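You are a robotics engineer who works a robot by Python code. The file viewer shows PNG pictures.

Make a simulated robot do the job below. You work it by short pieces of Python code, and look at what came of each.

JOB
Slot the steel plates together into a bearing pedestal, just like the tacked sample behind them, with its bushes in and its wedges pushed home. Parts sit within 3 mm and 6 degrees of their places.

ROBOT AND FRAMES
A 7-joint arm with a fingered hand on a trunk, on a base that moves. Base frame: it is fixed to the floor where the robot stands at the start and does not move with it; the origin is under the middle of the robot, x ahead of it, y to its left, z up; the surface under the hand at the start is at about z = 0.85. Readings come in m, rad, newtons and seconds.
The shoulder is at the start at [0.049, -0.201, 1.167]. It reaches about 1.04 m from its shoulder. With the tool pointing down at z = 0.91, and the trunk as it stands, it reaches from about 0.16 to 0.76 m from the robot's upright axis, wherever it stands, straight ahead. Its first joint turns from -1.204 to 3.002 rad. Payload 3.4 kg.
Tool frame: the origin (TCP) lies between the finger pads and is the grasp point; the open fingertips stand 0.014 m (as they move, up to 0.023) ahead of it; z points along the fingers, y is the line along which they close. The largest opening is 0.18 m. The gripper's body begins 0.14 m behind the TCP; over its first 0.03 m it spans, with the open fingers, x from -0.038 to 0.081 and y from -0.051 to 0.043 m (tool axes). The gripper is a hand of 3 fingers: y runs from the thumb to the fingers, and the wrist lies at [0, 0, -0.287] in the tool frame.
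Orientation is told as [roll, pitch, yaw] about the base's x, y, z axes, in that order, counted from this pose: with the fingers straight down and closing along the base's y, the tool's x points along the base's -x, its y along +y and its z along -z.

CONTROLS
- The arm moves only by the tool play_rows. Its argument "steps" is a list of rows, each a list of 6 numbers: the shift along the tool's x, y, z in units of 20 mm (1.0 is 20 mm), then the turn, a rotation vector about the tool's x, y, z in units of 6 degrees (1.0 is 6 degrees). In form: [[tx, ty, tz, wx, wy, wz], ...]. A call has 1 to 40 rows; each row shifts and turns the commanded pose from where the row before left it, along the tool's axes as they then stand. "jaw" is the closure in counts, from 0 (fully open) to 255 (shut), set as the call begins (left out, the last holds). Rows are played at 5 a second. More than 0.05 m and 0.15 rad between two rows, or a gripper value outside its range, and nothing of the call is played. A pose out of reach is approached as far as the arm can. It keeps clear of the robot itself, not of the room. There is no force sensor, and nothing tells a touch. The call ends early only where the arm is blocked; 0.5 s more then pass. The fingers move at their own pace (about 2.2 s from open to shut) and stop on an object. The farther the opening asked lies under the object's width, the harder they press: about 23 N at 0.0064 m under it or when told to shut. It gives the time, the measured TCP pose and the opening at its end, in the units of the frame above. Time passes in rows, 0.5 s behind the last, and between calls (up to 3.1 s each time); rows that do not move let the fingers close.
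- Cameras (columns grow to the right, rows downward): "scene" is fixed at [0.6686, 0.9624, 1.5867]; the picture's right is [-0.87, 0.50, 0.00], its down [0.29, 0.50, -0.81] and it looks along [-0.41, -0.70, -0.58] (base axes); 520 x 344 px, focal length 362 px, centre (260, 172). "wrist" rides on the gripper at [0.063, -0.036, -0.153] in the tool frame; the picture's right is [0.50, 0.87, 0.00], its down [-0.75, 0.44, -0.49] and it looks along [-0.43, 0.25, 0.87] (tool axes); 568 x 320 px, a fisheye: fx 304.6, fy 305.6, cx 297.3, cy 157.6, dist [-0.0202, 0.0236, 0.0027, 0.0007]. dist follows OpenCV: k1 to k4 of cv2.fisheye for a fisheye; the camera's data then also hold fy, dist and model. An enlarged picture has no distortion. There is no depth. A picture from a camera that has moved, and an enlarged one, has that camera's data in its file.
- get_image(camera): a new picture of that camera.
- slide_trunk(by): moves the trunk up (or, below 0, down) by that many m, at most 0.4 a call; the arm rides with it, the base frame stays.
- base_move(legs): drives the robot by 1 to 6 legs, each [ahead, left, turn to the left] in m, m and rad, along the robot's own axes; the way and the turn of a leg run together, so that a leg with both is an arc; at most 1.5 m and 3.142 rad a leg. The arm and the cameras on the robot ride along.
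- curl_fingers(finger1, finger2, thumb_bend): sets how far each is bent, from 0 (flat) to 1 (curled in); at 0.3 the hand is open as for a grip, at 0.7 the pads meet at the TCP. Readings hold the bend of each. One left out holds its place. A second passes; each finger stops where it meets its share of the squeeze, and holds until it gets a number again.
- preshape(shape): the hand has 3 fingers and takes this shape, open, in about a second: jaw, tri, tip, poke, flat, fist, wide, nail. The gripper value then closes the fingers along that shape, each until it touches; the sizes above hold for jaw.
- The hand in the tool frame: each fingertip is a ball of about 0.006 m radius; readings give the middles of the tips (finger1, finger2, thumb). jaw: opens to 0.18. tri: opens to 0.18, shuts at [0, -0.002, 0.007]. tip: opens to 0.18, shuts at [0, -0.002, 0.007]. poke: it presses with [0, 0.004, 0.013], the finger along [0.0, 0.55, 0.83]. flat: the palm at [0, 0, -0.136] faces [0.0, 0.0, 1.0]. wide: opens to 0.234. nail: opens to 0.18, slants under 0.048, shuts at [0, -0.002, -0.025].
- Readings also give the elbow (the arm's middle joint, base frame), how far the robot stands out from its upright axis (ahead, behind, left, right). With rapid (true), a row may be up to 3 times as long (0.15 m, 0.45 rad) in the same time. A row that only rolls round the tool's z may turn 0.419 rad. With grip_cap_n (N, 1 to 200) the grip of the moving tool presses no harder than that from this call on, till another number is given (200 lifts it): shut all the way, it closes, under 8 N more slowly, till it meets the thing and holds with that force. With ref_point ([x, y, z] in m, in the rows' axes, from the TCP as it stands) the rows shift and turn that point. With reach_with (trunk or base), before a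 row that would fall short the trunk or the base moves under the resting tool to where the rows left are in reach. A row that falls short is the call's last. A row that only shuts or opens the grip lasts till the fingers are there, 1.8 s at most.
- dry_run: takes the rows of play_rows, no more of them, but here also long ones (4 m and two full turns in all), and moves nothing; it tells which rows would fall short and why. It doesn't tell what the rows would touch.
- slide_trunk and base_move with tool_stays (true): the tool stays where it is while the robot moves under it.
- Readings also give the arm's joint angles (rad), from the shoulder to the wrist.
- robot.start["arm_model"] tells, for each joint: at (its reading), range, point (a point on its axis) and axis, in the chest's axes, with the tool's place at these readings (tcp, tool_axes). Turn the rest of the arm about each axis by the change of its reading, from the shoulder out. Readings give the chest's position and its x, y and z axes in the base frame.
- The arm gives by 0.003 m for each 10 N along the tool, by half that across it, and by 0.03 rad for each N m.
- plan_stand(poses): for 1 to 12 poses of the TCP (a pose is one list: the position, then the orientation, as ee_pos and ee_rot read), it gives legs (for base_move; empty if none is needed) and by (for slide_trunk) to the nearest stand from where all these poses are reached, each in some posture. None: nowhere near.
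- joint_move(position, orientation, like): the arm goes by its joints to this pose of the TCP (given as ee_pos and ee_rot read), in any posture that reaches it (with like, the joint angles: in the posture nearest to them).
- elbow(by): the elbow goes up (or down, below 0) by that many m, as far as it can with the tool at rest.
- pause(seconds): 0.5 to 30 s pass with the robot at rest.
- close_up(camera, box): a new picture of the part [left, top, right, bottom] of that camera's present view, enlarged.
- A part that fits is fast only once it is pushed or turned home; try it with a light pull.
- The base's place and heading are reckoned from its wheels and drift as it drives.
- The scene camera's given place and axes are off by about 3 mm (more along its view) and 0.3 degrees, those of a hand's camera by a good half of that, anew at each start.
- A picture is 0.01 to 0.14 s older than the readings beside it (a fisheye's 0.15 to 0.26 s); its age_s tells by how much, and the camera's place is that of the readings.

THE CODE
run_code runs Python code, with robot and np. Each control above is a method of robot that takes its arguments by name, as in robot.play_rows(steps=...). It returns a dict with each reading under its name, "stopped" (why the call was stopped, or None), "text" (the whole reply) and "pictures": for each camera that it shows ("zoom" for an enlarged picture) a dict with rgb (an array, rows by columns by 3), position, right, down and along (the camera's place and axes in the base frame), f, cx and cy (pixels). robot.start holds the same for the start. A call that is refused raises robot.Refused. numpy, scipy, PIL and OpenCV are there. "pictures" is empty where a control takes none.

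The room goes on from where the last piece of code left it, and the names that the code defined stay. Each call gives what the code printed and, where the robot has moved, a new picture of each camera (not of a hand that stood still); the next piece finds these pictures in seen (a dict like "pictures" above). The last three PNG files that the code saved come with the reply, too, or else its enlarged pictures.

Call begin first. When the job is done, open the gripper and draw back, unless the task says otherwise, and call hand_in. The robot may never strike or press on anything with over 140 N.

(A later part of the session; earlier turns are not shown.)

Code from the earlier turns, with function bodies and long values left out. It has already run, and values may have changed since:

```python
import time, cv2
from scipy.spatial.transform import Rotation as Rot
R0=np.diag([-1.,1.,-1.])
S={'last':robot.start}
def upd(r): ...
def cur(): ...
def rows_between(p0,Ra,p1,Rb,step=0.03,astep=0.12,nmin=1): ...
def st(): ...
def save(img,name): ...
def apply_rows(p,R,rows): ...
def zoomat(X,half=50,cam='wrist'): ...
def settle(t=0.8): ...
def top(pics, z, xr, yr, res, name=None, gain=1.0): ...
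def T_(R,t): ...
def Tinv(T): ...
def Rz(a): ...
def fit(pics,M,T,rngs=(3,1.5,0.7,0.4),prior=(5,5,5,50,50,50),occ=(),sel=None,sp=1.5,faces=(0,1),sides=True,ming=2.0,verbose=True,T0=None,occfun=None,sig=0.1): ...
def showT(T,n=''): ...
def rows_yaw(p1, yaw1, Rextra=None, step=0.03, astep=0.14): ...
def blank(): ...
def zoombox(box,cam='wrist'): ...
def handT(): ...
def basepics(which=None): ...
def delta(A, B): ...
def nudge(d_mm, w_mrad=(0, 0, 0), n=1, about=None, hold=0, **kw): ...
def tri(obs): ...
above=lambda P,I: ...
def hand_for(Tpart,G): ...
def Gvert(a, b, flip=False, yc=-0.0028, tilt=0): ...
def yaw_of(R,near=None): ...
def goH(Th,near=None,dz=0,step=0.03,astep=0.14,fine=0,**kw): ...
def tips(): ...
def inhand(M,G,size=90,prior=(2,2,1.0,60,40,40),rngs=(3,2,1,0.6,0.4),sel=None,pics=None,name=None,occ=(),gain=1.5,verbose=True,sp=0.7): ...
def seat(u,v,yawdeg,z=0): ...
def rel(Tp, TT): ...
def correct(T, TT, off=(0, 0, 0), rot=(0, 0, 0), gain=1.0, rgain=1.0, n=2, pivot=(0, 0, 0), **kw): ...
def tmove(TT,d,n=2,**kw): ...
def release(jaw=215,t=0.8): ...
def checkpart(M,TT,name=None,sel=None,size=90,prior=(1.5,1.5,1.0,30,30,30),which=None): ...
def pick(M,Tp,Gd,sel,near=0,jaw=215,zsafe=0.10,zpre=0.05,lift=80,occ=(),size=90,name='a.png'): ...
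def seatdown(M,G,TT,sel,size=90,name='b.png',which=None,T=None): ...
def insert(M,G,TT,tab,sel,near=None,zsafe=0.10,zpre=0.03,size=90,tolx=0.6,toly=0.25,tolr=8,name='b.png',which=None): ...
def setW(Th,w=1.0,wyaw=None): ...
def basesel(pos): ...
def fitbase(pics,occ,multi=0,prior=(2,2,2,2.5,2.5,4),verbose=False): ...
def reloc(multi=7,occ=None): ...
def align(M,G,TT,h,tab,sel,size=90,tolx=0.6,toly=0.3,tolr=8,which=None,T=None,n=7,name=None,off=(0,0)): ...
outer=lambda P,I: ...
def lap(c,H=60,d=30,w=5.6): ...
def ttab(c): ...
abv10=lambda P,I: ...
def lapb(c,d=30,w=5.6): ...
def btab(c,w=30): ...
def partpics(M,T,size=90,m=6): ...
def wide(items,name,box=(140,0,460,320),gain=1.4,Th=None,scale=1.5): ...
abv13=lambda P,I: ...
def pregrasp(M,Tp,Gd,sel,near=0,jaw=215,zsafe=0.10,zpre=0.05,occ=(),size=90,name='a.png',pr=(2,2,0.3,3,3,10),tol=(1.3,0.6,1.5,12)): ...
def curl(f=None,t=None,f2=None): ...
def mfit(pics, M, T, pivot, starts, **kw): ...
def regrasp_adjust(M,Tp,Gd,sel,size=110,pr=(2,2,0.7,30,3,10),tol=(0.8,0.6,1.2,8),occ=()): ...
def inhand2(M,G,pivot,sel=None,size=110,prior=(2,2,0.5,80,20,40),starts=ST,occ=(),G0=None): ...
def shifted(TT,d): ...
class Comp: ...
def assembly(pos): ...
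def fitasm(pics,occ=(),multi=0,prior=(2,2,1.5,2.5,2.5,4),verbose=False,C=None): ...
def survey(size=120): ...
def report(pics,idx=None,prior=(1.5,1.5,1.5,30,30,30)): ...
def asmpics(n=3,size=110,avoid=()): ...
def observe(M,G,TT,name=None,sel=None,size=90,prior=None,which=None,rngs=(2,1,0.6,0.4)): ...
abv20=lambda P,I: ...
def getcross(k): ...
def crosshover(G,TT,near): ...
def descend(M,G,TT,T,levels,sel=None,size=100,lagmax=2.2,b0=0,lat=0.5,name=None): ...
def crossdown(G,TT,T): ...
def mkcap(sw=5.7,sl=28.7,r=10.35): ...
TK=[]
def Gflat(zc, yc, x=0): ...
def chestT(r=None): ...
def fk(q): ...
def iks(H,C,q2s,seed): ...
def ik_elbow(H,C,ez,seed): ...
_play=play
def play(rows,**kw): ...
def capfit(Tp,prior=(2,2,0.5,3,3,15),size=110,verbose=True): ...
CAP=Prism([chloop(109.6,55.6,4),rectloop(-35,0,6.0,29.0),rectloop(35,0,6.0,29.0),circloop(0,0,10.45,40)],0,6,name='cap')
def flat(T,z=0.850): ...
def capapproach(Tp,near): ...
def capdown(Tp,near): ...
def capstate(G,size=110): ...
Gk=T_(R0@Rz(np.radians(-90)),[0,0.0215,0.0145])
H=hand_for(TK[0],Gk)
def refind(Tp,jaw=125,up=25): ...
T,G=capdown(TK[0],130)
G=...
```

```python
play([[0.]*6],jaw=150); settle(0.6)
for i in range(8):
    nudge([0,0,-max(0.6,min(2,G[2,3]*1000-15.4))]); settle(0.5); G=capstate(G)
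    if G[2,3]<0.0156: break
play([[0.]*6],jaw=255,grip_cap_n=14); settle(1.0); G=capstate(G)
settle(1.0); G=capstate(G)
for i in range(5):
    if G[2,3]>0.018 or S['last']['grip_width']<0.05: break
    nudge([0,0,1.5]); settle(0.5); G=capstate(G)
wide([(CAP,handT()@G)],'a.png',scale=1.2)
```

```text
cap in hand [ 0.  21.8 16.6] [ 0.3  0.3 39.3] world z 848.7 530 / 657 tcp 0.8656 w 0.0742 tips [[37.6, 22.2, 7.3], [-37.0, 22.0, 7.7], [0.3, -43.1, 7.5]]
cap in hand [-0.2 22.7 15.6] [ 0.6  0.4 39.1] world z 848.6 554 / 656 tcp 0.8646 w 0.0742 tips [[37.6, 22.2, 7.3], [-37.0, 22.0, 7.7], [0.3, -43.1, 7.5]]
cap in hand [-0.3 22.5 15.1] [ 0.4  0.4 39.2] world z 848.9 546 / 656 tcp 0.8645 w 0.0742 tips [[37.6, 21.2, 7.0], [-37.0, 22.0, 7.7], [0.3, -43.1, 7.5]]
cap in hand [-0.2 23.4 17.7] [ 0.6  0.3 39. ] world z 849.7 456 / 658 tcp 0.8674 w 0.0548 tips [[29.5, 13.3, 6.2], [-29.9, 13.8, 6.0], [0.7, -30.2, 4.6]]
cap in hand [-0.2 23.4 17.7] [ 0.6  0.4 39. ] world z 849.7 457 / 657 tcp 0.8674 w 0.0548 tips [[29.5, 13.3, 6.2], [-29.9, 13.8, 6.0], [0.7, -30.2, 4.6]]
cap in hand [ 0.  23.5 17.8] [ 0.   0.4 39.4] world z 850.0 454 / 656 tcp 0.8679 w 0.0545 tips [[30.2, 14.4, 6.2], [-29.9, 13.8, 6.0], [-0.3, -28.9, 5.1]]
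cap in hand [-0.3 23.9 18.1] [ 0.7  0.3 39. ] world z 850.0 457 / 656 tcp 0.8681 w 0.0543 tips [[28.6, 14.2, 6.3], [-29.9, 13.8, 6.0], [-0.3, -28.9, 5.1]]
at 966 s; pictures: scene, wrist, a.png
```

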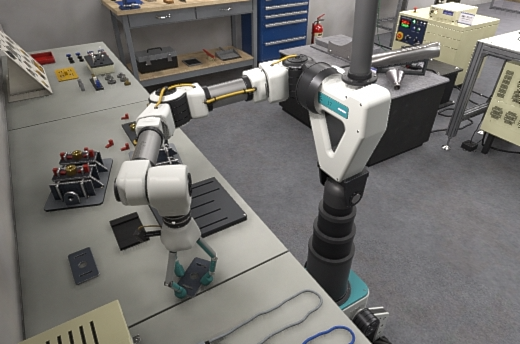

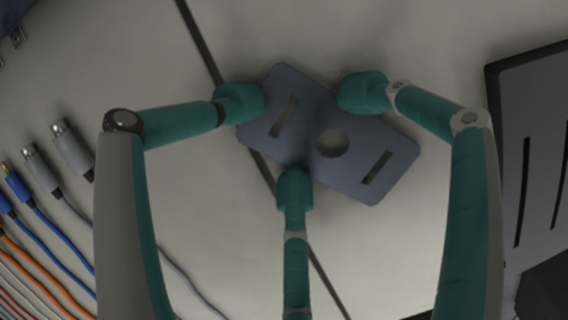

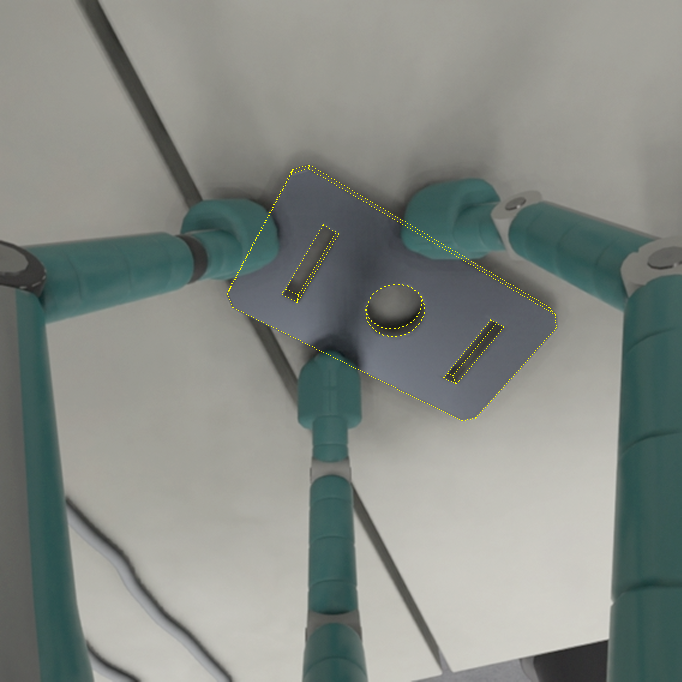

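```python
TK[0]=refind(TK[0],up=45)
r=upd(robot.preshape(shape='nail')); play([[0.]*6],jaw=205); settle(1.0); tips(); st()
Gk=T_(R0,[0,-0.0248,-0.018])
goH(hand_for(TK[0],Gk),near=40,dz=0.045,fine=1); settle(0.8); st(); tips()
T,pics=capfit(TK[0],prior=(2,2,1,3,3,15)); showT(Tinv(pics[0]['Th'])@T)
wide([(CAP,T)],'a.png',scale=1.2)
z=zoomat(handT()[:3,3]+[0,0,0.04],48,'scene'); save(cv2.resize(z['rgb'],None,fx=1.6,fy=1.6,interpolation=cv2.INTER_CUBIC),'c.png')
```

```text
refind 281 / 427  t [515.73 373.7  850.04] rpy deg [ 0.05 -0.02 38.77]
w 0.0356 tips [[21.8, 11.0, -24.8], [-20.9, 11.9, -24.5], [-0.3, -23.5, -25.1]]
pos [0.5343, 0.391, 0.912] rot [0.003, -0.002, 2.259] w 0.0356 t 973.5 q [1.609, 0.234, -1.484, 1.395, -1.621, 1.646, 0.475]
pos [0.5009, 0.3941, 0.8769] rot [-0.003, -0.001, 0.682] w 0.0356 t 978.2 q [1.534, 0.251, -1.477, 1.511, -1.689, 1.63, 2.143]
w 0.0356 tips [[21.8, 11.0, -24.8], [-20.9, 11.9, -24.5], [-0.3, -23.5, -25.1]]
cap inl 525 / 648 / 830 rms 0.077 dx [ 0.8   0.97 -0.12  0.32 -1.64  3.87] sd [0.03 0.03 0.11 2.52 1.99 0.79]
 t [ -0.64 -24.16  26.96] rpy deg [-179.96   -0.04  179.89]
at 978 s; pictures: scene, wrist, a.png, c.png
```

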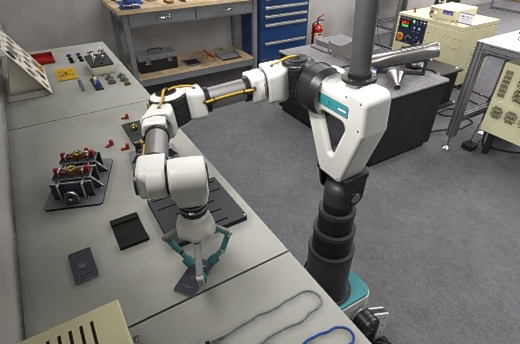

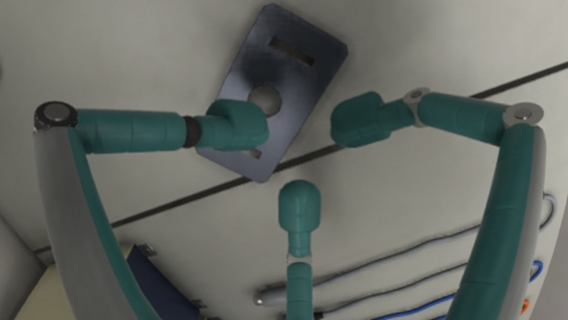

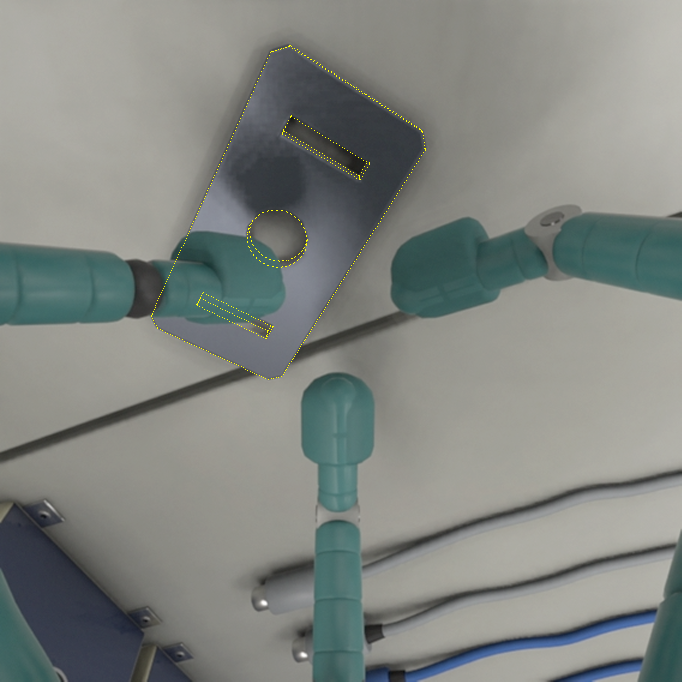

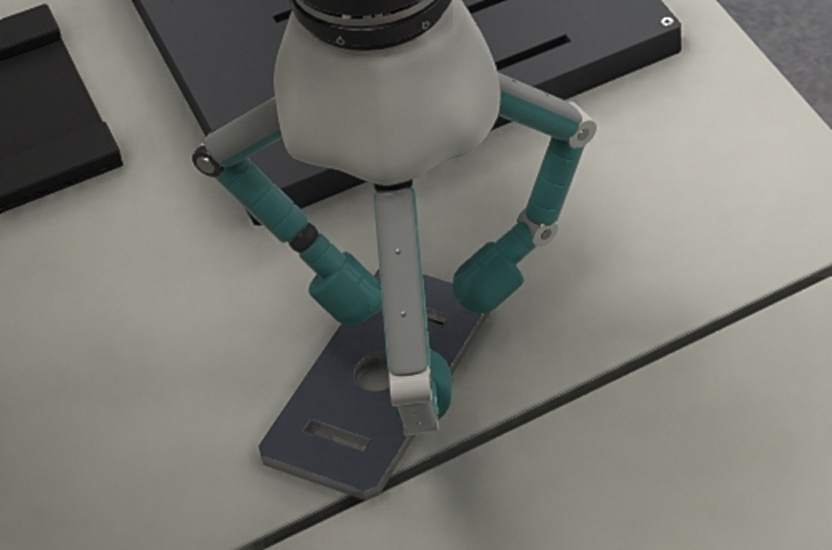

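```python
def capstate(G,size=110,dzs=(0,3,6),verbose=True):
    pics=partpics(CAP,S['W']@T_(cur()[1],cur()[0])@G,size); Th=pics[0]['Th']; best=None
    for dz in dzs:
        T,inf=fit(pics,CAP,Th@T_(np.eye(3),[0,0,dz/1000])@G,prior=(3,3,4,80,80,40),rngs=(2.5,1.5,1,0.6,0.4),sp=1.2,verbose=False)
        if best is None or inf['n']>best[1]['n']: best=(T,inf)
    T,inf=best; G=Tinv(Th)@T; S['capT']=T
    if verbose: print('cap in hand',np.round(G[:3,3]*1000,1),np.round(Rot.from_matrix(T[:3,:3]).as_euler('xyz',degrees=True),1),'wz %.1f'%(T[2,3]*1000),inf['n'],'/',inf['nv'],'tcp',S['last']['ee_pos'][2],end=' '); tips()
    return G
def capgo(T,hz):
    d=delta(handT(),hand_for(flat(T,T[2,3]),Gk)); d[2]+=hz
    nudge(d[:3]*[0.8,0.8,1],d[3:]*0.7*(np.abs(d[3:]).max()>6),n=max(2,int(abs(d[2])/6))); settle(0.6)
    T,pics=capfit(T,prior=(2,2,1,3,3,15),verbose=False); G=Tinv(pics[0]['Th'])@T; print(hz,np.round(G[:3,3]*1000,1),np.round(rel(G,Gk)[3:]),np.round(T[:3,3]*1000,1),S['last']['ee_pos'][2]); return T,G
for hz in (16,11,8): T,G=capgo(T,hz)
for i in range(6):
    nudge([0,0,-1.5]); settle(0.5); T,pics=capfit(T,prior=(2,2,1,3,3,15),verbose=False); G=Tinv(pics[0]['Th'])@T; print(np.round(G[:3,3]*1000,1),np.round(rel(G,Gk)[3:]),np.round(T[:3,3]*1000,1),S['last']['ee_pos'][2],end=' '); tips()
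wide([(CAP,T)],'a.png',scale=1.2)
z=zoomat(T[:3,3]+[0,0,0.01],30,'scene'); save(cv2.resize(z['rgb'],None,fx=1.5,fy=1.5,interpolation=cv2.INTER_CUBIC),'c.png')
```

```text
16 [  0.2 -25.   -0.6] [-0. -5. -3.] [516.  374.5 849.1] 0.8487
11 [  0.3 -24.5  -7. ] [-1. -8. -2.] [515.9 374.4 848.9] 0.8419
8 [ -0.3 -24.6  -9.7] [ -2. -10.  -2.] [515.6 374.3 848.8] 0.8385
[  0.2 -25.1 -11.4] [ -2. -11.  -2.] [515.8 375.1 848. ] 0.8365 w 0.0356 tips [[21.8, 11.0, -24.8], [-20.9, 11.9, -24.5], [-0.3, -23.5, -25.1]]
[  0.  -24.7 -13.2] [ -2. -12.  -1.] [516.5 374.1 849.1] 0.8352 w 0.0356 tips [[21.8, 11.0, -24.8], [-20.9, 11.9, -24.5], [-0.3, -23.5, -25.1]]
[ -0.5 -25.3 -14.3] [ -1. -13.  -1.] [516.2 374.8 848.3] 0.8339 w 0.0356 tips [[21.8, 11.0, -24.8], [-20.9, 11.9, -24.5], [-0.3, -23.5, -25.1]]
[ -0.7 -25.  -16.2] [ -2. -12.  -1.] [516.4 374.3 848.5] 0.8325 w 0.0356 tips [[21.8, 11.0, -24.8], [-20.9, 11.9, -24.5], [-0.3, -23.5, -25.1]]
[ -0.2 -24.5 -16.7] [  1. -12.   4.] [517.2 374.4 848.6] 0.8322 w 0.0356 tips [[21.8, 11.0, -24.8], [-20.9, 11.9, -24.5], [-0.3, -23.5, -25.1]]
[ -0.2 -24.6 -16.7] [  2. -13.  -1.] [517.  373.7 849.2] 0.8324 w 0.035 tips [[21.8, 11.0, -24.8], [-20.9, 11.9, -24.5], [-0.1, -22.3, -25.4]]
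at 989 s; pictures: scene, wrist, a.png, c.png
```

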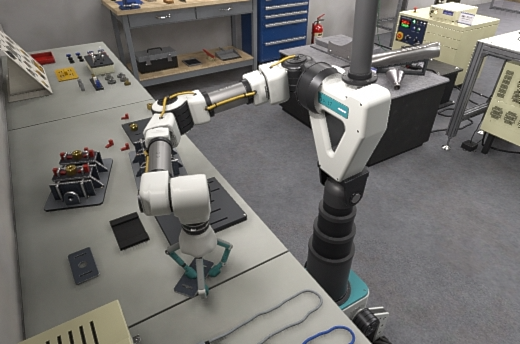

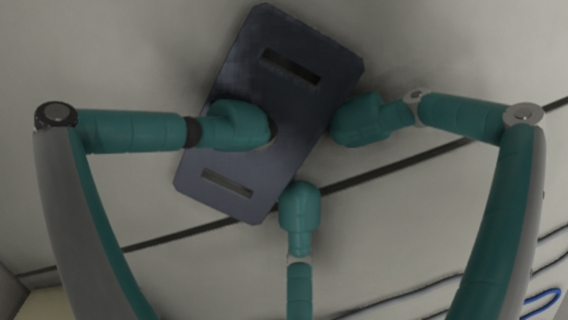

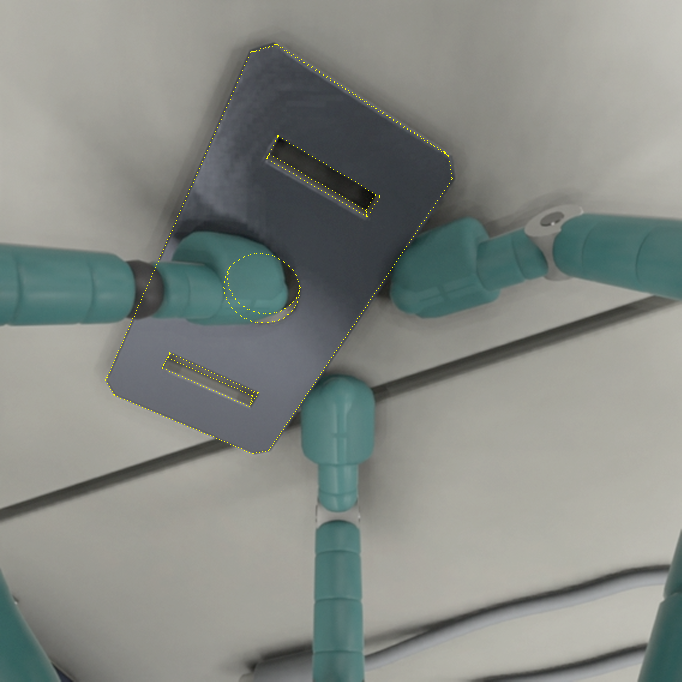

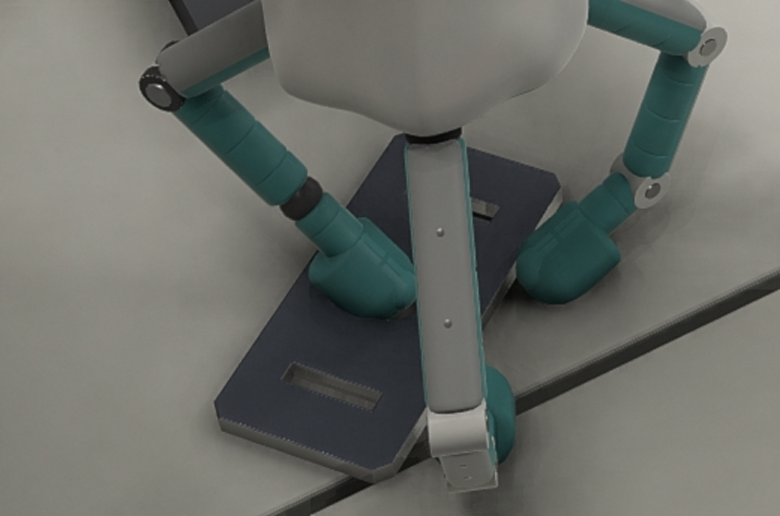

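```python
nudge([0,0,1.5]); settle(0.5); G=capstate(G,dzs=(0,))
play([[0.]*6],jaw=255,grip_cap_n=8); settle(1.0); G=capstate(G)
for i in range(6):
    if G[2,3]>-0.012 or S['last']['grip_width']<0.008: break
    nudge([0,0,1.7]); settle(0.5); G=capstate(G)
wide([(CAP,handT()@G)],'a.png',scale=1.2)
z=zoomat(T[:3,3]+[0,0,0.01],30,'scene'); save(cv2.resize(z['rgb'],None,fx=1.5,fy=1.5,interpolation=cv2.INTER_CUBIC),'c.png')
```

```text
cap in hand [ -0.2 -24.8 -16.2] [-0.2 -0.8 38.8] wz 849.0 396 / 583 tcp 0.8328 w 0.035 tips [[21.8, 11.0, -24.8], [-20.9, 11.9, -24.5], [0.4, -24.6, -25.2]]
cap in hand [  0.1 -25.8 -16.7] [-0.2 -0.9 38.7] wz 847.7 385 / 584 tcp 0.8309 w 0.0197 tips [[10.0, 7.6, -28.5], [-5.9, 7.3, -24.5], [0.2, -19.1, -26.3]]
cap in hand [  0.2 -26.4 -15.1] [-0.2 -0.9 39.6] wz 849.5 371 / 582 tcp 0.8345 w 0.0179 tips [[11.0, 6.9, -26.8], [-3.3, 6.8, -25.4], [0.3, -16.8, -26.4]]
cap in hand [  0.3 -26.6 -14.2] [-0.1 -1.  39.6] wz 849.0 380 / 579 tcp 0.835 w 0.016 tips [[9.0, 7.6, -27.0], [-2.5, 7.0, -24.9], [-0.1, -17.3, -26.3]]
cap in hand [  0.3 -26.5 -13.8] [ 0.2 -0.7 39.7] wz 849.4 379 / 579 tcp 0.8356 w 0.0146 tips [[8.1, 3.5, -27.3], [-2.5, 7.0, -24.9], [-0.1, -17.3, -26.3]]
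cap in hand [  0.4 -26.5 -13.1] [ 2.4 -0.7 39.9] wz 849.4 374 / 578 tcp 0.8357 w 0.0148 tips [[8.1, 3.5, -27.3], [-2.5, 7.0, -24.9], [-0.1, -17.3, -26.3]]
cap in hand [  0.4 -26.4 -12.2] [ 4.2 -1.  39.9] wz 851.9 379 / 577 tcp 0.8396 w 0.0147 tips [[8.1, 3.5, -27.3], [-2.5, 7.0, -24.9], [0.6, -16.7, -24.3]]
cap in hand [  0.8 -26.1 -11.5] [ 6.8 -0.6 39.4] wz 852.1 384 / 578 tcp 0.8398 w 0.0147 tips [[8.1, 3.5, -27.3], [-3.3, 7.4, -26.1], [0.6, -16.7, -24.3]]
at 998 s; pictures: scene, wrist, a.png, c.png
```

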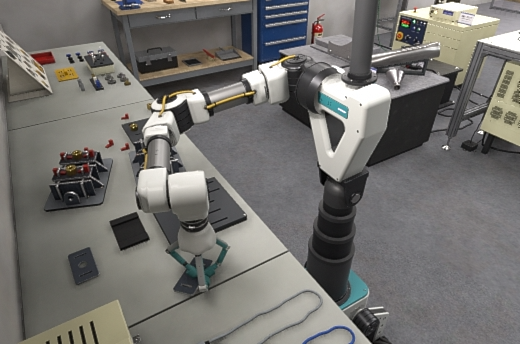

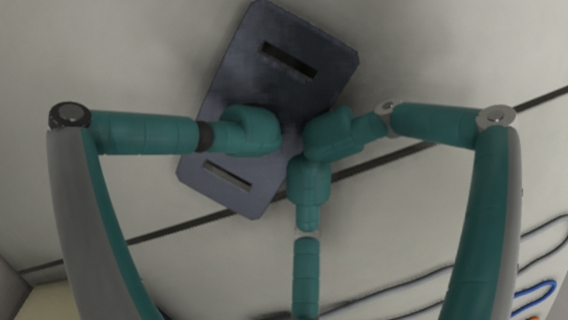

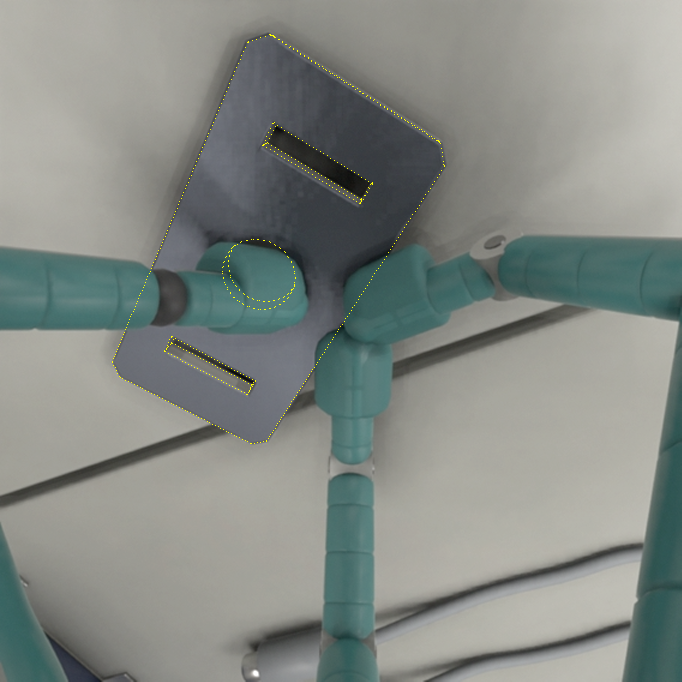

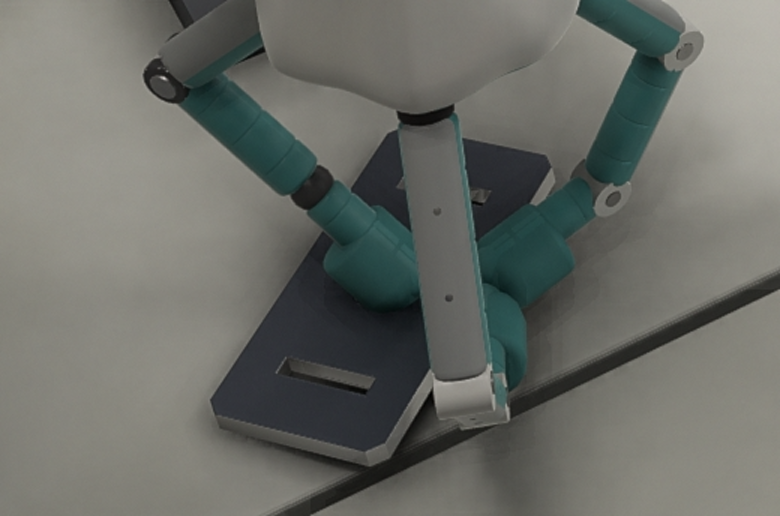

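```python
def capstate(G,size=110,dzs=(0,3),verbose=True,rxs=(0,)):
    pics=partpics(CAP,S['W']@T_(cur()[1],cur()[0])@G,size); Th=pics[0]['Th']; best=None
    for dz in dzs:
      for rx in rxs:
        T,inf=fit(pics,CAP,Th@T_(np.eye(3),[0,0,dz/1000])@G@T_(Rot.from_rotvec([rx/1000,0,0]).as_matrix(),[0,0,0]),prior=(3,3,4,80,80,40),rngs=(2.5,1.5,1,0.6,0.4),sp=1.5,verbose=False)
        if best is None or inf['n']>best[1]['n']: best=(T,inf)
    T,inf=best; G=Tinv(Th)@T; S['capT']=T
    if verbose: print('cap in hand',np.round(G[:3,3]*1000,1),np.round(Rot.from_matrix(T[:3,:3]).as_euler('xyz',degrees=True),1),'wz %.1f'%(T[2,3]*1000),inf['n'],'/',inf['nv'],'tcp',S['last']['ee_pos'][2],end=' '); tips()
    return G
for i in range(4):
    nudge([0,0,2]); settle(0.5); G=capstate(G,rxs=(0,60,-100))
    if S['last']['grip_width']<0.008: break
wide([(CAP,handT()@G)],'a.png',scale=1.2)
z=zoomat(T[:3,3]+[0,0,0.01],22,'scene'); save(cv2.resize(z['rgb'],None,fx=1.5,fy=1.5,interpolation=cv2.INTER_CUBIC),'c.png')
```

```text
cap in hand [  1.1 -26.  -11.4] [ 8.2 -0.3 39.3] wz 855.0 324 / 473 tcp 0.8436 w 0.0147 tips [[9.6, 4.0, -28.1], [-2.1, 6.9, -27.0], [0.6, -16.7, -24.3]]
cap in hand [  1.5 -25.8 -10.8] [11.2  0.  39.6] wz 855.6 323 / 476 tcp 0.8448 w 0.0147 tips [[9.6, 4.0, -28.1], [-2.1, 5.7, -26.6], [0.6, -16.7, -24.3]]
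cap in hand [  1.4 -26.5  -5.7] [11.7 -1.9 39.2] wz 853.7 215 / 482 tcp 0.848 w 0.0 tips [[6.4, 4.3, -24.1], [-3.7, 1.3, -24.1], [1.3, -6.4, -24.3]]
at 1001 s; pictures: scene, wrist, a.png, c.png
```

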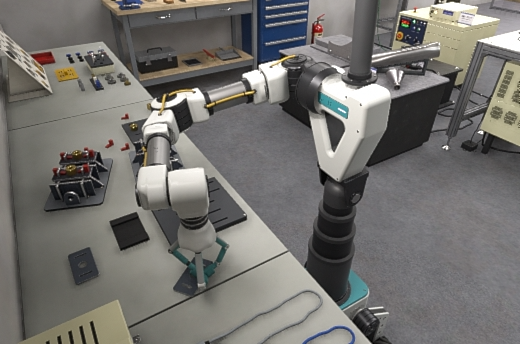

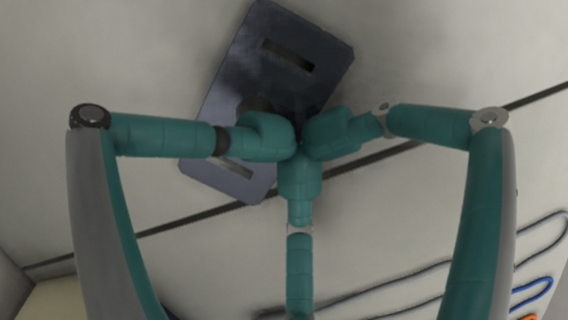

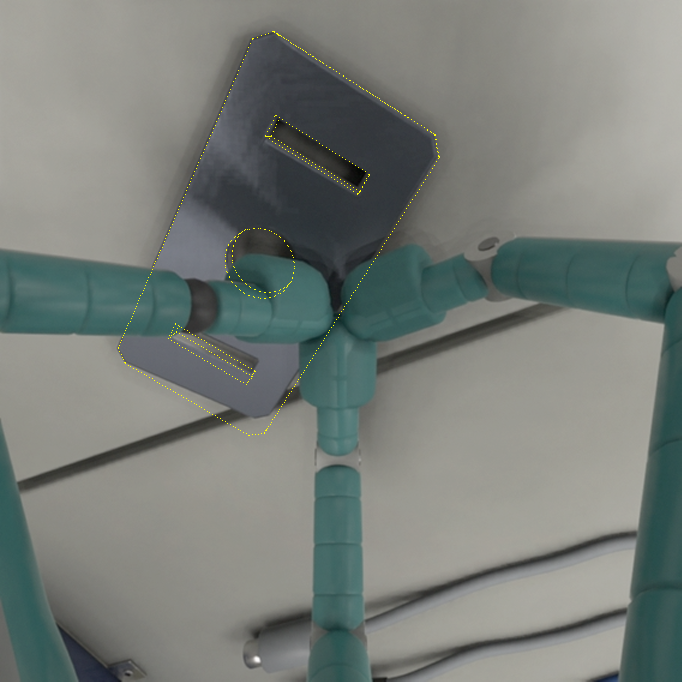

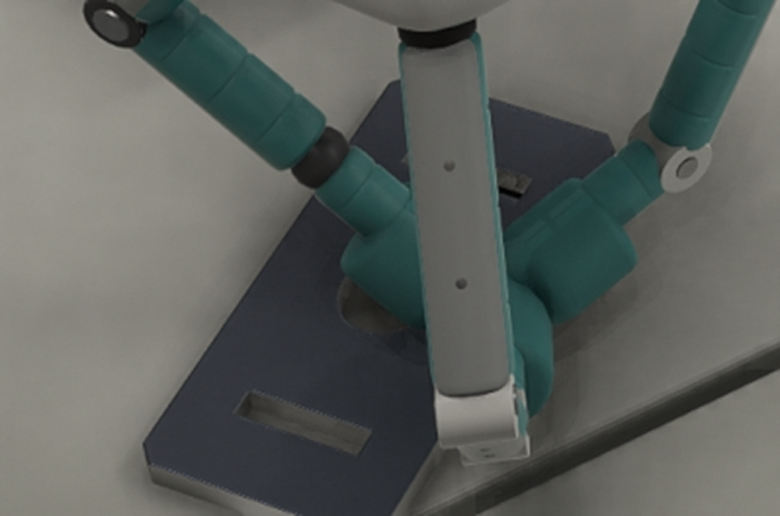

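```python
nudge([0,0,70],n=6); r=upd(robot.preshape(shape='jaw')); play([[0.]*6],jaw=208,grip_cap_n=200); settle(0.8); tips()
def findcap(Tp,span=6,yawspan=(0,)):
    pics=partpics(CAP,Tp,120); best=None
    for dx in(-span,0,span):
        for dy in(-span,0,span):
          for rz in yawspan:
            T,inf=fit(pics,CAP,Tp@T_(Rz(rz),[dx/1000,dy/1000,0]),prior=(6,6,1,3,3,80),rngs=(4,2.5,1.2,0.6,0.4),sp=2,verbose=False)
            if best is None or inf['n']>best[1]['n']: best=(T,inf)
    T,inf=best; print('found',inf['n'],'/',inf['nv'],end=' '); showT(T); return flat(T)
TK[0]=findcap(TK[0])
Gp=T_(R0@Rz(np.radians(90)),[0,0,0.0205])   # tips on top, thumb toward the cap's -x end
H=hand_for(TK[0],Gp); print(yaw_of(H[:3,:3],270))
H=Tinv(S['W'])@H; y=yaw_of(H[:3,:3],270); p0,Ra=cur()
rows=rows_yaw(H[:3,3]+[0,0,0.04],y,H[:3,:3],step=0.05); print(len(rows),robot.dry_run(steps=rows)['text'].split('\n')[0])
blank()
```

```text
w 0.0329 tips [[21.3, 10.9, 7.5], [-19.6, 12.4, 7.6], [-0.1, -22.8, 6.9]]
found 236 / 387  t [515.75 371.06 849.87] rpy deg [-0.   -0.02 39.05]
309.04705736862854
36 every row is in reach
at 1008 s; pictures: scene, wrist, blank.png
```

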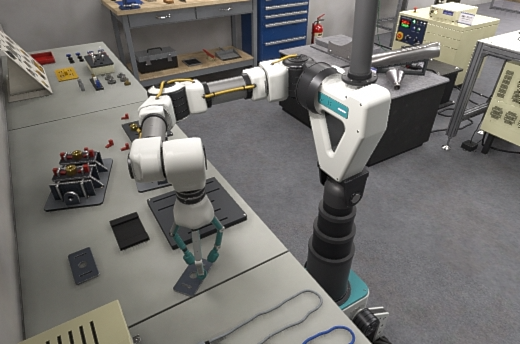

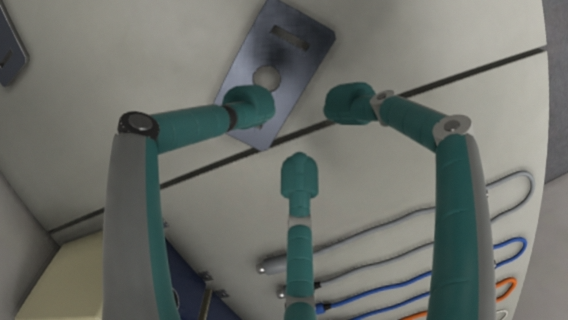

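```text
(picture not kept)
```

```python
Gp=T_(R0@Rz(np.radians(-90)),[0,0,0.0205])
def presson(Tp,Gp,near,press=2.5):
    goH(hand_for(Tp,Gp),near=near,dz=0.03,fine=1); settle(0.6)
    T,pics=capfit(Tp,prior=(3,3,1,3,3,30))
    if np.linalg.norm((T-Tp)[:2,3])>0.005: raise RuntimeError('cap moved')
    for hz in (3,-press):
        Th=pics[0]['Th']; d=delta(Th,hand_for(flat(T,T[2,3]),Gp)); d[2]+=hz
        nudge(d[:3]*[0.8,0.8,1],d[3:]*0.7*(np.abs(d[3:]).max()>6),n=4); settle(0.6)
        T,pics=capfit(T,prior=(2,2,1,3,3,15),verbose=False); G=Tinv(pics[0]['Th'])@T; print(np.round(G[:3,3]*1000,1),np.round(T[:3,3]*1000,1),S['last']['ee_pos'])
    return T,G
T,G=presson(TK[0],Gp,129)
nudge([0,-10,0],[0,0,-100],n=4); settle(0.5); G=capstate(G,dzs=(0,)); showT(S['capT'])
wide([(CAP,handT()@G)],'a.png',scale=1.2)
```

```text
cap inl 488 / 637 / 914 rms 0.067 dx [ 0.49  0.27  0.41 -1.28 -0.84  0.32] sd [0.04 0.03 0.14 2.3  2.49 1.  ]
[ 0.   1.7 24. ] [516.6 369.8 849.9] [0.5179, 0.3723, 0.8739]
[ 0.4 -1.  20.4] [517.9 371.2 849.6] [0.5181, 0.3722, 0.8701]
cap in hand [-0.2 -1.5 19.3] [-0.6  0.8 32.6] wz 851.4 20 / 525 tcp 0.8703 w 0.0336 tips [[19.7, 11.6, 6.2], [-20.7, 12.6, 6.9], [-0.1, -22.8, 6.9]]
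 t [516.84 363.31 851.44] rpy deg [-0.56  0.75 32.6 ]
at 1018 s; pictures: scene, wrist, a.png
```

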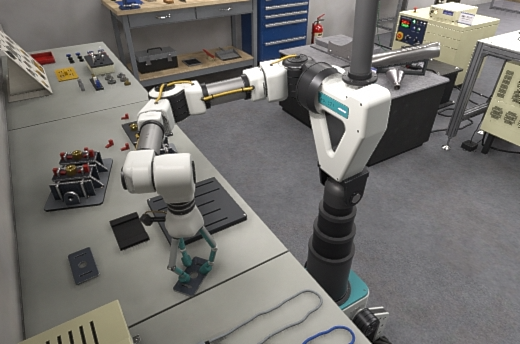

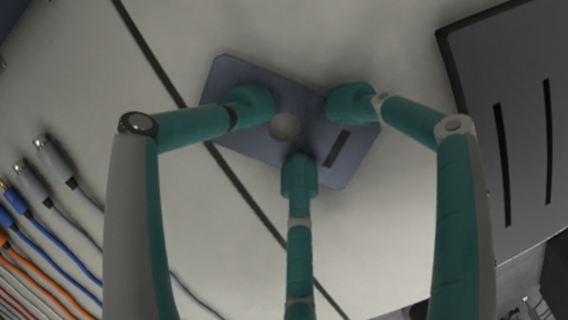

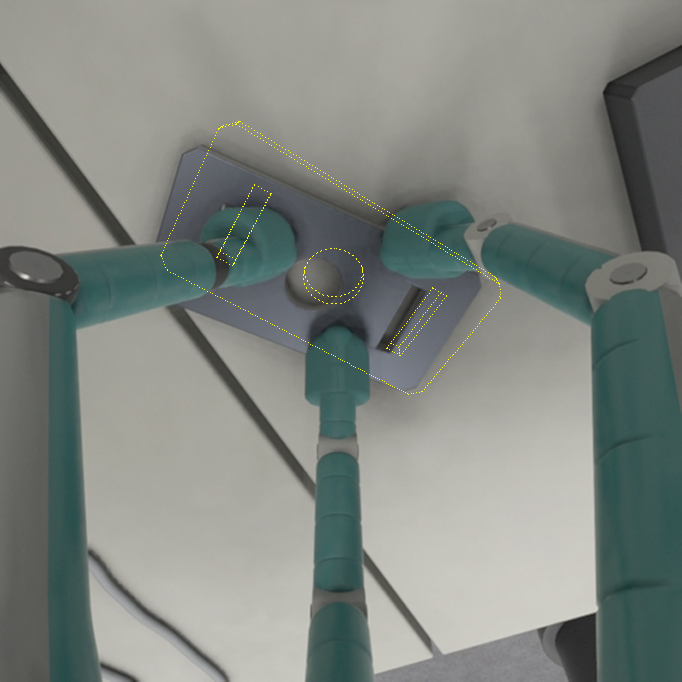

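```python
nudge([0,0,30],n=4); play([[0.]*6],jaw=205); settle(0.6)
TK[0]=findcap(TK[0])
Gcage=T_(R0,[0,-0.0245,0.0155])
def cage(Tp,near):
    goH(hand_for(Tp,Gcage),near=near,dz=0.03,fine=1,jaw=205); settle(0.6)
    T,pics=capfit(Tp,prior=(3,3,1,3,3,30))
    if np.linalg.norm((T-Tp)[:2,3])>0.005: raise RuntimeError('cap moved')
    for hz in (9,3,0,0):
        Th=pics[0]['Th']; d=delta(Th,hand_for(flat(T,T[2,3]),Gcage)); d[2]+=hz
        if hz==0 and abs(d[2])<0.5: break
        nudge(d[:3]*[0.8,0.8,0.9 if hz==0 else 1],d[3:]*0.7*(np.abs(d[3:]).max()>6),n=3); settle(0.6)
        T,pics=capfit(T,prior=(2,2,1,3,3,15),verbose=False); G=Tinv(pics[0]['Th'])@T; print(np.round(G[:3,3]*1000,1),np.round(T[:3,3]*1000,1),S['last']['ee_pos'])
    play([[0.]*6],jaw=217); settle(0.6); return capstate(G,dzs=(0,))
G=cage(TK[0],39)
def caged(G,verbose=True):
    pics=partpics(CAP,S['W']@T_(cur()[1],cur()[0])@G,110); Th=pics[0]['Th']; best=None; Tp=flat(Th@G)
    for dx in (0,-3.5,3.5):
        for rz in (0,-0.05,0.05):
            T,inf=fit(pics,CAP,Tp@T_(Rz(rz),[dx/1000,0,0]),prior=(4,4,1.5,5,5,60),rngs=(2.5,1.5,0.8,0.5),sp=2,verbose=False)
            if best is None or inf['n']>best[1]['n']: best=(T,inf)
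    T,inf=best; G=Tinv(Th)@T
    if verbose: print('caged',np.round(G[:3,3]*1000,1),'dyaw %.1f'%np.degrees(rel(G,Gcage)[5]/1000),'world',np.round(T[:3,3]*1000,1),'yaw %.1f'%np.degrees(np.arctan2(T[1,0],T[0,0])),inf['n'],'/',inf['nv'])
    if inf['n']<0.3*inf['nv']: raise RuntimeError('lost cap')
    return G,T
def drag(G,T,xy,yawdeg,seg=30):
    D=T_(Rz(np.radians(yawdeg)),[*xy,T[2,3]])
    while True:
        d=delta(T,D); L=np.hypot(d[0],d[1]); f=min(1,seg/max(L,1e-6),300/max(abs(d[5]),1e-6))
        dz=np.clip((0.0155-G[2,3])*1000*0.7,-1,1)
        nudge([d[0]*f,d[1]*f,dz],[0,0,d[5]*f],n=int(max(2,L*f/5,abs(d[5]*f)/50)),about=T[:3,3]); settle(0.5); G,T=caged(G)
        if f==1: return G,T
G,T=caged(G)
G,T=drag(G,T,(0.505,0.355),25)
wide([(CAP,handT()@G)],'a.png',scale=1.2)
```

```text
found 220 / 417  t [516.53 371.69 849.82] rpy deg [-0.05  0.04 39.04]
cap inl 551 / 677 / 834 rms 0.076 dx [ 0.05 -0.56 -0.53 -0.87  0.73 -1.31] sd [0.03 0.03 0.11 2.45 2.02 0.8 ]
[  0.8 -24.4  25.2] [516.4 371.1 849.6] [0.5019, 0.3917, 0.8747]
[  1.2 -23.8  18.1] [516.7 371.  849.2] [0.5036, 0.3908, 0.8672]
[  0.3 -24.4  15.3] [516.6 370.9 849.3] [0.5021, 0.3913, 0.8643]
cap in hand [  0.1 -25.6  18.5] [-0.2 -1.2 38.9] wz 848.1 292 / 481 tcp 0.8667 w 0.0244 tips [[15.0, 8.2, 7.0], [-15.0, 9.2, 6.8], [-0.1, -13.6, 7.4]]
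caged [  0.3 -25.4  17.2] dyaw 0.4 world [516.1 371.  849.4] yaw 39.1 208 / 381
caged [ -5.5 -24.6  15.1] dyaw 7.1 world [508.9 359.1 849.4] yaw 32.0 253 / 381
at 1034 s; pictures: scene, wrist, a.png
```

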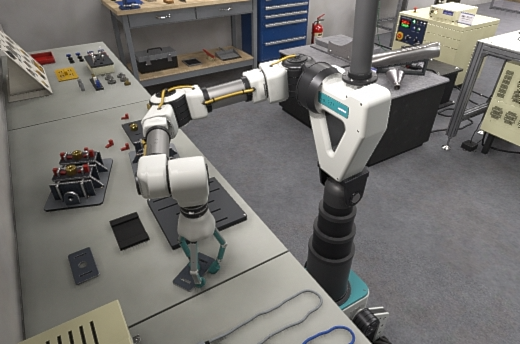

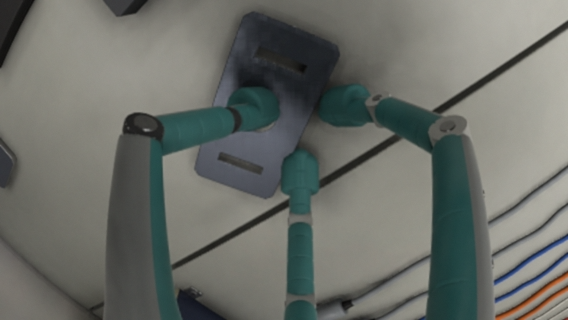

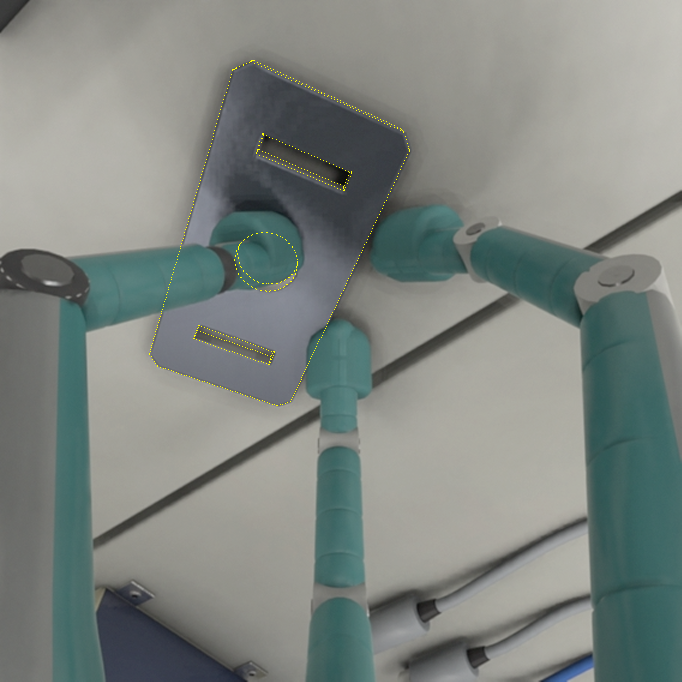

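```python
tips()
G,T=drag(G,T,(0.47,0.345),3)
G,T=drag(G,T,(0.40,0.345),1.2)
tips(); st(); print(S['last']['elbow'])
play([[0.]*6],jaw=205); nudge([0,0,60],n=5); settle(0.6)
TK[0]=findcap(flat(T),3)
z=zoombox([140,0,460,320]); im=top([z],0.85,(0.24,0.48),(0.22,0.46),0.0004,'a.png')
```

```text
w 0.0267 tips [[17.0, 10.3, 7.0], [-16.8, 9.8, 7.2], [-0.2, -19.3, 6.9]]
caged [ -5.5 -25.7  15.3] dyaw 7.1 world [487.8 348.8 850.3] yaw 14.6 257 / 381
caged [ -5.6 -24.2  15.1] dyaw 6.4 world [470.2 346.  849.5] yaw 2.5 266 / 381
caged [ -5.6 -24.5  16.2] dyaw 2.4 world [440.5 344.5 849.9] yaw -2.3 241 / 380
ELBOW LOW [0.3842, 0.038, 1.0335]
caged [ -5.5 -25.2  15.9] dyaw 2.5 world [409.6 345.  849.9] yaw 0.3 257 / 380
ELBOW LOW [0.3849, 0.0411, 1.0257]
caged [ -5.4 -24.7  16.1] dyaw 2.0 world [400.5 345.3 849.9] yaw 0.9 254 / 379
w 0.0255 tips [[17.2, 10.5, 7.1], [-17.2, 10.2, 8.2], [-0.7, -21.1, 7.4]]
pos [0.3955, 0.3709, 0.8659] rot [0.0, -0.004, -0.017] w 0.0255 t 1043.4 q [1.166, 0.264, -1.129, 1.878, -1.96, 1.976, 3.018]
[0.3826, 0.0402, 1.0254]
ELBOW LOW [0.3826, 0.0402, 1.0254]
ELBOW LOW [0.3824, 0.0475, 1.0289]
found 277 / 380  t [400.88 345.26 849.85] rpy deg [-0.03 -0.07  0.98]
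at 1045 s; pictures: scene, wrist, a.png
```

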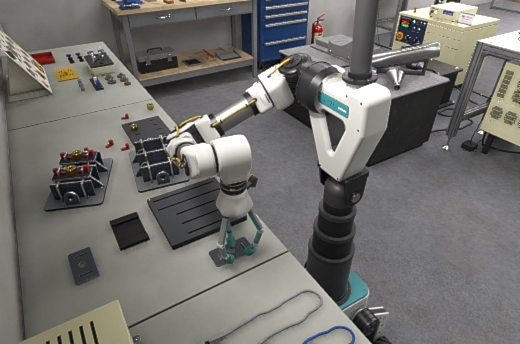

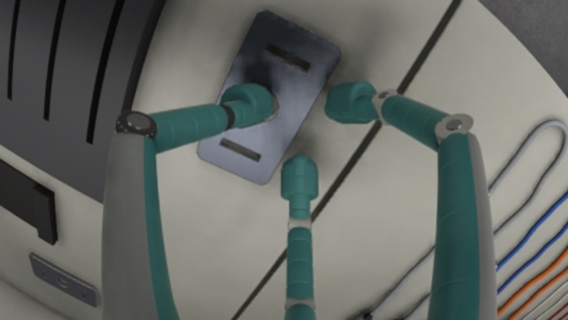

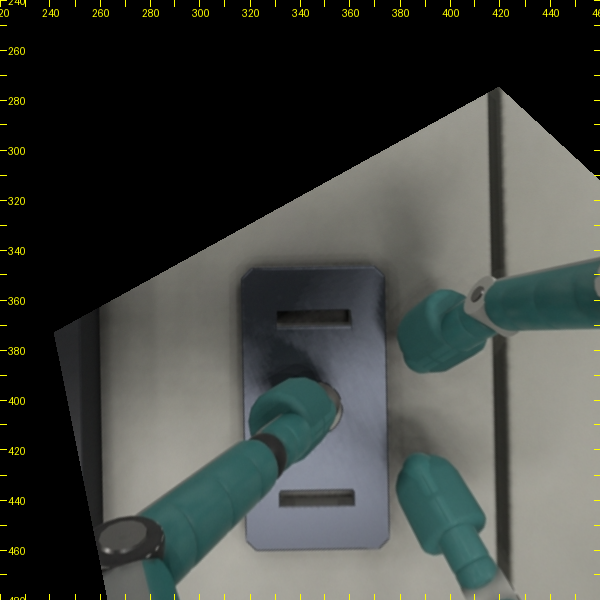

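```python
st(); print(S['last']['text'][:200])
r=upd(robot.elbow(by=0.12)); print(r['text'])
blank()
```

```text
pos [0.3969, 0.3709, 0.8799] rot [0.0, -0.004, -0.017] w 0.0358 t 1045.4 q [1.169, 0.251, -1.096, 1.88, -1.951, 2.011, 3.021]
clock: 1045.4
ee_pos: [0.3969, 0.3709, 0.8799]
ee_rot: [0.0, -0.004, -0.017]
grip_width: 0.0358
shape: jaw
bend: [0.62, 0.62, 0.62]
fingertips: [[0.0217, 0.0111, 0.0078], [-0.0216, 0.0117, 0.008], [-0
clock: 1045.9
ee_pos: [0.3969, 0.3708, 0.8799]
ee_rot: [0.0, -0.004, -0.017]
grip_width: 0.0358
shape: jaw
bend: [0.62, 0.62, 0.62]
fingertips: [[0.0217, 0.0111, 0.0078], [-0.0216, 0.0117, 0.008], [-0.0005, -0.024, 0.0067]]
joint angles: [1.169, 0.251, -1.096, 1.88, -1.951, 2.011, 3.021]
elbow: [0.3824, 0.0475, 1.0289]
out of reach, approached as far as the arm can: row 1
trunk travel left (down, up): [-0.298, 0.245]
robot x, y, heading: [-0.0078, 0.3143, 0.003]
stands out: [0.509, 0.265, 0.242, 0.342]
chest position: [0.0216, 0.3085, 1.1907]
chest axes: [[0.997, 0.0045, -0.0774], [-0.0043, 1.0, 0.0023], [0.0774, -0.0019, 0.997]]
at 1046 s; pictures: scene, wrist, blank.png
```

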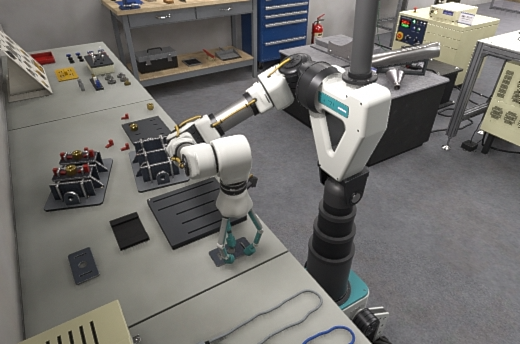

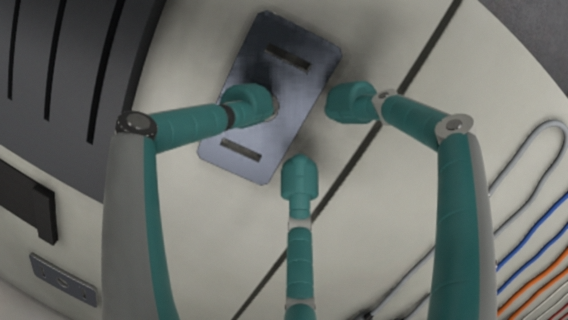

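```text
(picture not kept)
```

```python
def play(rows,**kw):
    r=_play(rows,**kw)
    if r['elbow'][2]<1.06: print('ELBOW LOW',r['elbow'])
    if 'out of reach' in r['text']:
        print([l for l in r['text'].split('\n') if 'out of reach' in l]); raise RuntimeError('short')
    return r
S['yaw']=0
nudge([0,0,3],[0,0,600],n=6); S['yaw']=34; st()
r=upd(robot.elbow(by=0.15)); print(r['elbow'],r['joint angles'])
nudge([0,0,60],n=4); st(); print(S['last']['elbow'])
for flip in (0,180):
    H=Tinv(S['W'])@hand_for(TK[1]@T_(Rz(np.radians(flip)),[0,0,0]),Gcage); y=yaw_of(H[:3,:3],130); p0,Ra=cur()
    rows=rows_yaw(H[:3,3]+[0,0,0.07],y,H[:3,:3],step=0.05); p1,R1=apply_rows(p0,Ra,rows); rows+=rows_between(p1,R1,H[:3,3],H[:3,:3],0.04)
    p1,R1=apply_rows(p0,Ra,rows); rows+=rows_between(p1,R1,H[:3,3]+[-0.03,0.12,0],H[:3,:3],0.05)
    print(round(y),len(rows),robot.dry_run(steps=rows[:40])['text'].split('\n')[0])
blank()
```

```text
pos [0.3974, 0.3713, 0.8833] rot [-0.001, -0.005, 0.584] w 0.0358 t 1047.6 q [1.452, 0.323, -1.403, 1.869, -1.724, 1.726, 2.51]
[0.4074, 0.0284, 1.2652] [1.876, 0.298, -1.859, 1.873, -1.429, 1.302, 2.515]
pos [0.3963, 0.3735, 0.9432] rot [-0.002, -0.004, 0.585] w 0.0358 t 1050.6 q [1.979, 0.314, -1.796, 1.869, -1.312, 1.37, 2.487]
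[0.3989, 0.0252, 1.2971]
93 13 every row is in reach
273 35 every row is in reach
at 1051 s; pictures: scene, wrist, blank.png
```

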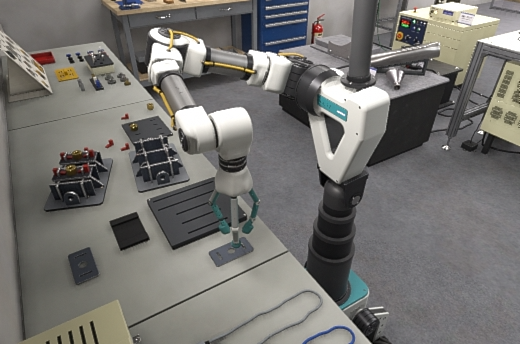

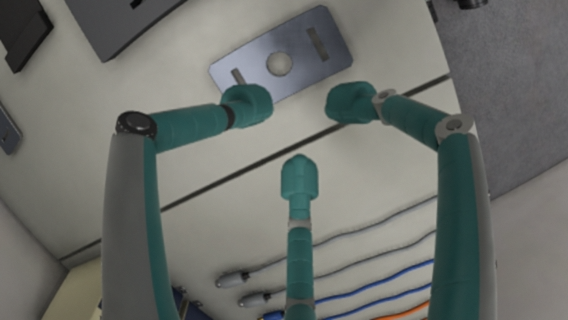

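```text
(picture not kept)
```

```python
goH(hand_for(TK[1],Gcage),near=93,dz=0.08); settle(0.6)
TK[1]=findcap(TK[1],3)
G=cage(TK[1],93); G,T=caged(G)
G,T=drag(G,T,(0.70,0.29),60)
G,T=drag(G,T,(0.575,0.335),2)
play([[0.]*6],jaw=205); nudge([0,0,60],n=5); settle(0.6)
TK[1]=findcap(flat(T),3); st(); print(S['last']['elbow'])
blank()
```

```text
found 178 / 390  t [748.41 197.25 850.41] rpy deg [ 0.   -0.03 92.03]
cap inl 553 / 687 / 835 rms 0.094 dx [-0.7   0.32  0.74  1.73 -1.19  2.83] sd [0.03 0.03 0.13 2.1  2.78 0.92]
[ -0.6 -24.2  24.9] [747.8 198.  850.4] [0.7254, 0.1983, 0.8751]
[  0.3 -24.   19.2] [747.3 197.7 850.1] [0.724, 0.1996, 0.8692]
[  0.1 -24.2  16.1] [747.  197.5 850.6] [0.7236, 0.199, 0.867]
[ -0.1 -24.1  15.2] [748.  198.1 850.3] [0.7255, 0.1982, 0.8653]
cap in hand [ -0.2 -24.8  17.4] [-0.  -1.  92.7] wz 848.9 307 / 481 tcp 0.8662 w 0.0266 tips [[13.7, 8.0, 6.1], [-14.3, 8.4, 6.3], [0.3, -14.7, 5.7]]
caged [  0.1 -25.   16.4] dyaw 0.2 world [747.7 198.  850. ] yaw 92.4 223 / 383
caged [  4.5 -25.2  15.6] dyaw 4.5 world [733.2 220.  849.6] yaw 87.1 222 / 380
caged [  4.8 -25.   15.4] dyaw 3.2 world [721.  246.9 849.2] yaw 75.7 227 / 380
caged [  4.3 -25.7  15.2] dyaw 5.8 world [709.  275.3 849.3] yaw 68.0 232 / 378
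caged [  4.4 -26.   15.7] dyaw 6.7 world [699.3 290.8 848.9] yaw 61.2 232 / 380
caged [  3.4 -25.6  15.4] dyaw 6.6 world [673.  299.4 849.1] yaw 47.5 230 / 378
caged [  1.9 -25.8  15.2] dyaw 7.2 world [646.  310.9 849.1] yaw 34.8 206 / 376
caged [ -0.7 -25.6  15.3] dyaw 8.0 world [619.1 322.  849.8] yaw 22.7 217 / 376
caged [ -5.5 -25.   15.6] dyaw 8.1 world [595.4 330.  849.3] yaw 9.6 260 / 381
caged [ -5.7 -25.5  15.9] dyaw 7.0 world [575.1 334.6 849.8] yaw 0.7 253 / 381
found 238 / 392  t [575.05 334.47 849.48] rpy deg [0.01 0.05 0.87]
pos [0.5728, 0.3617, 0.9253] rot [-0.007, -0.005, -0.108] w 0.0366 t 1087.8 q [1.876, 0.246, -1.857, 1.319, -1.311, 1.414, 2.704]
[0.4102, 0.0486, 1.2631]
at 1088 s; pictures: scene, wrist, blank.png
```

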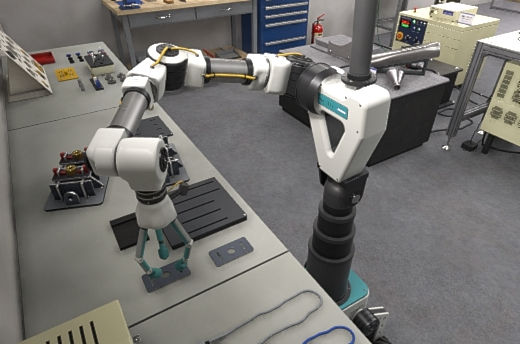

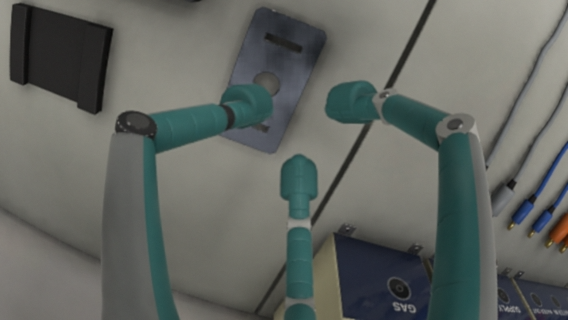

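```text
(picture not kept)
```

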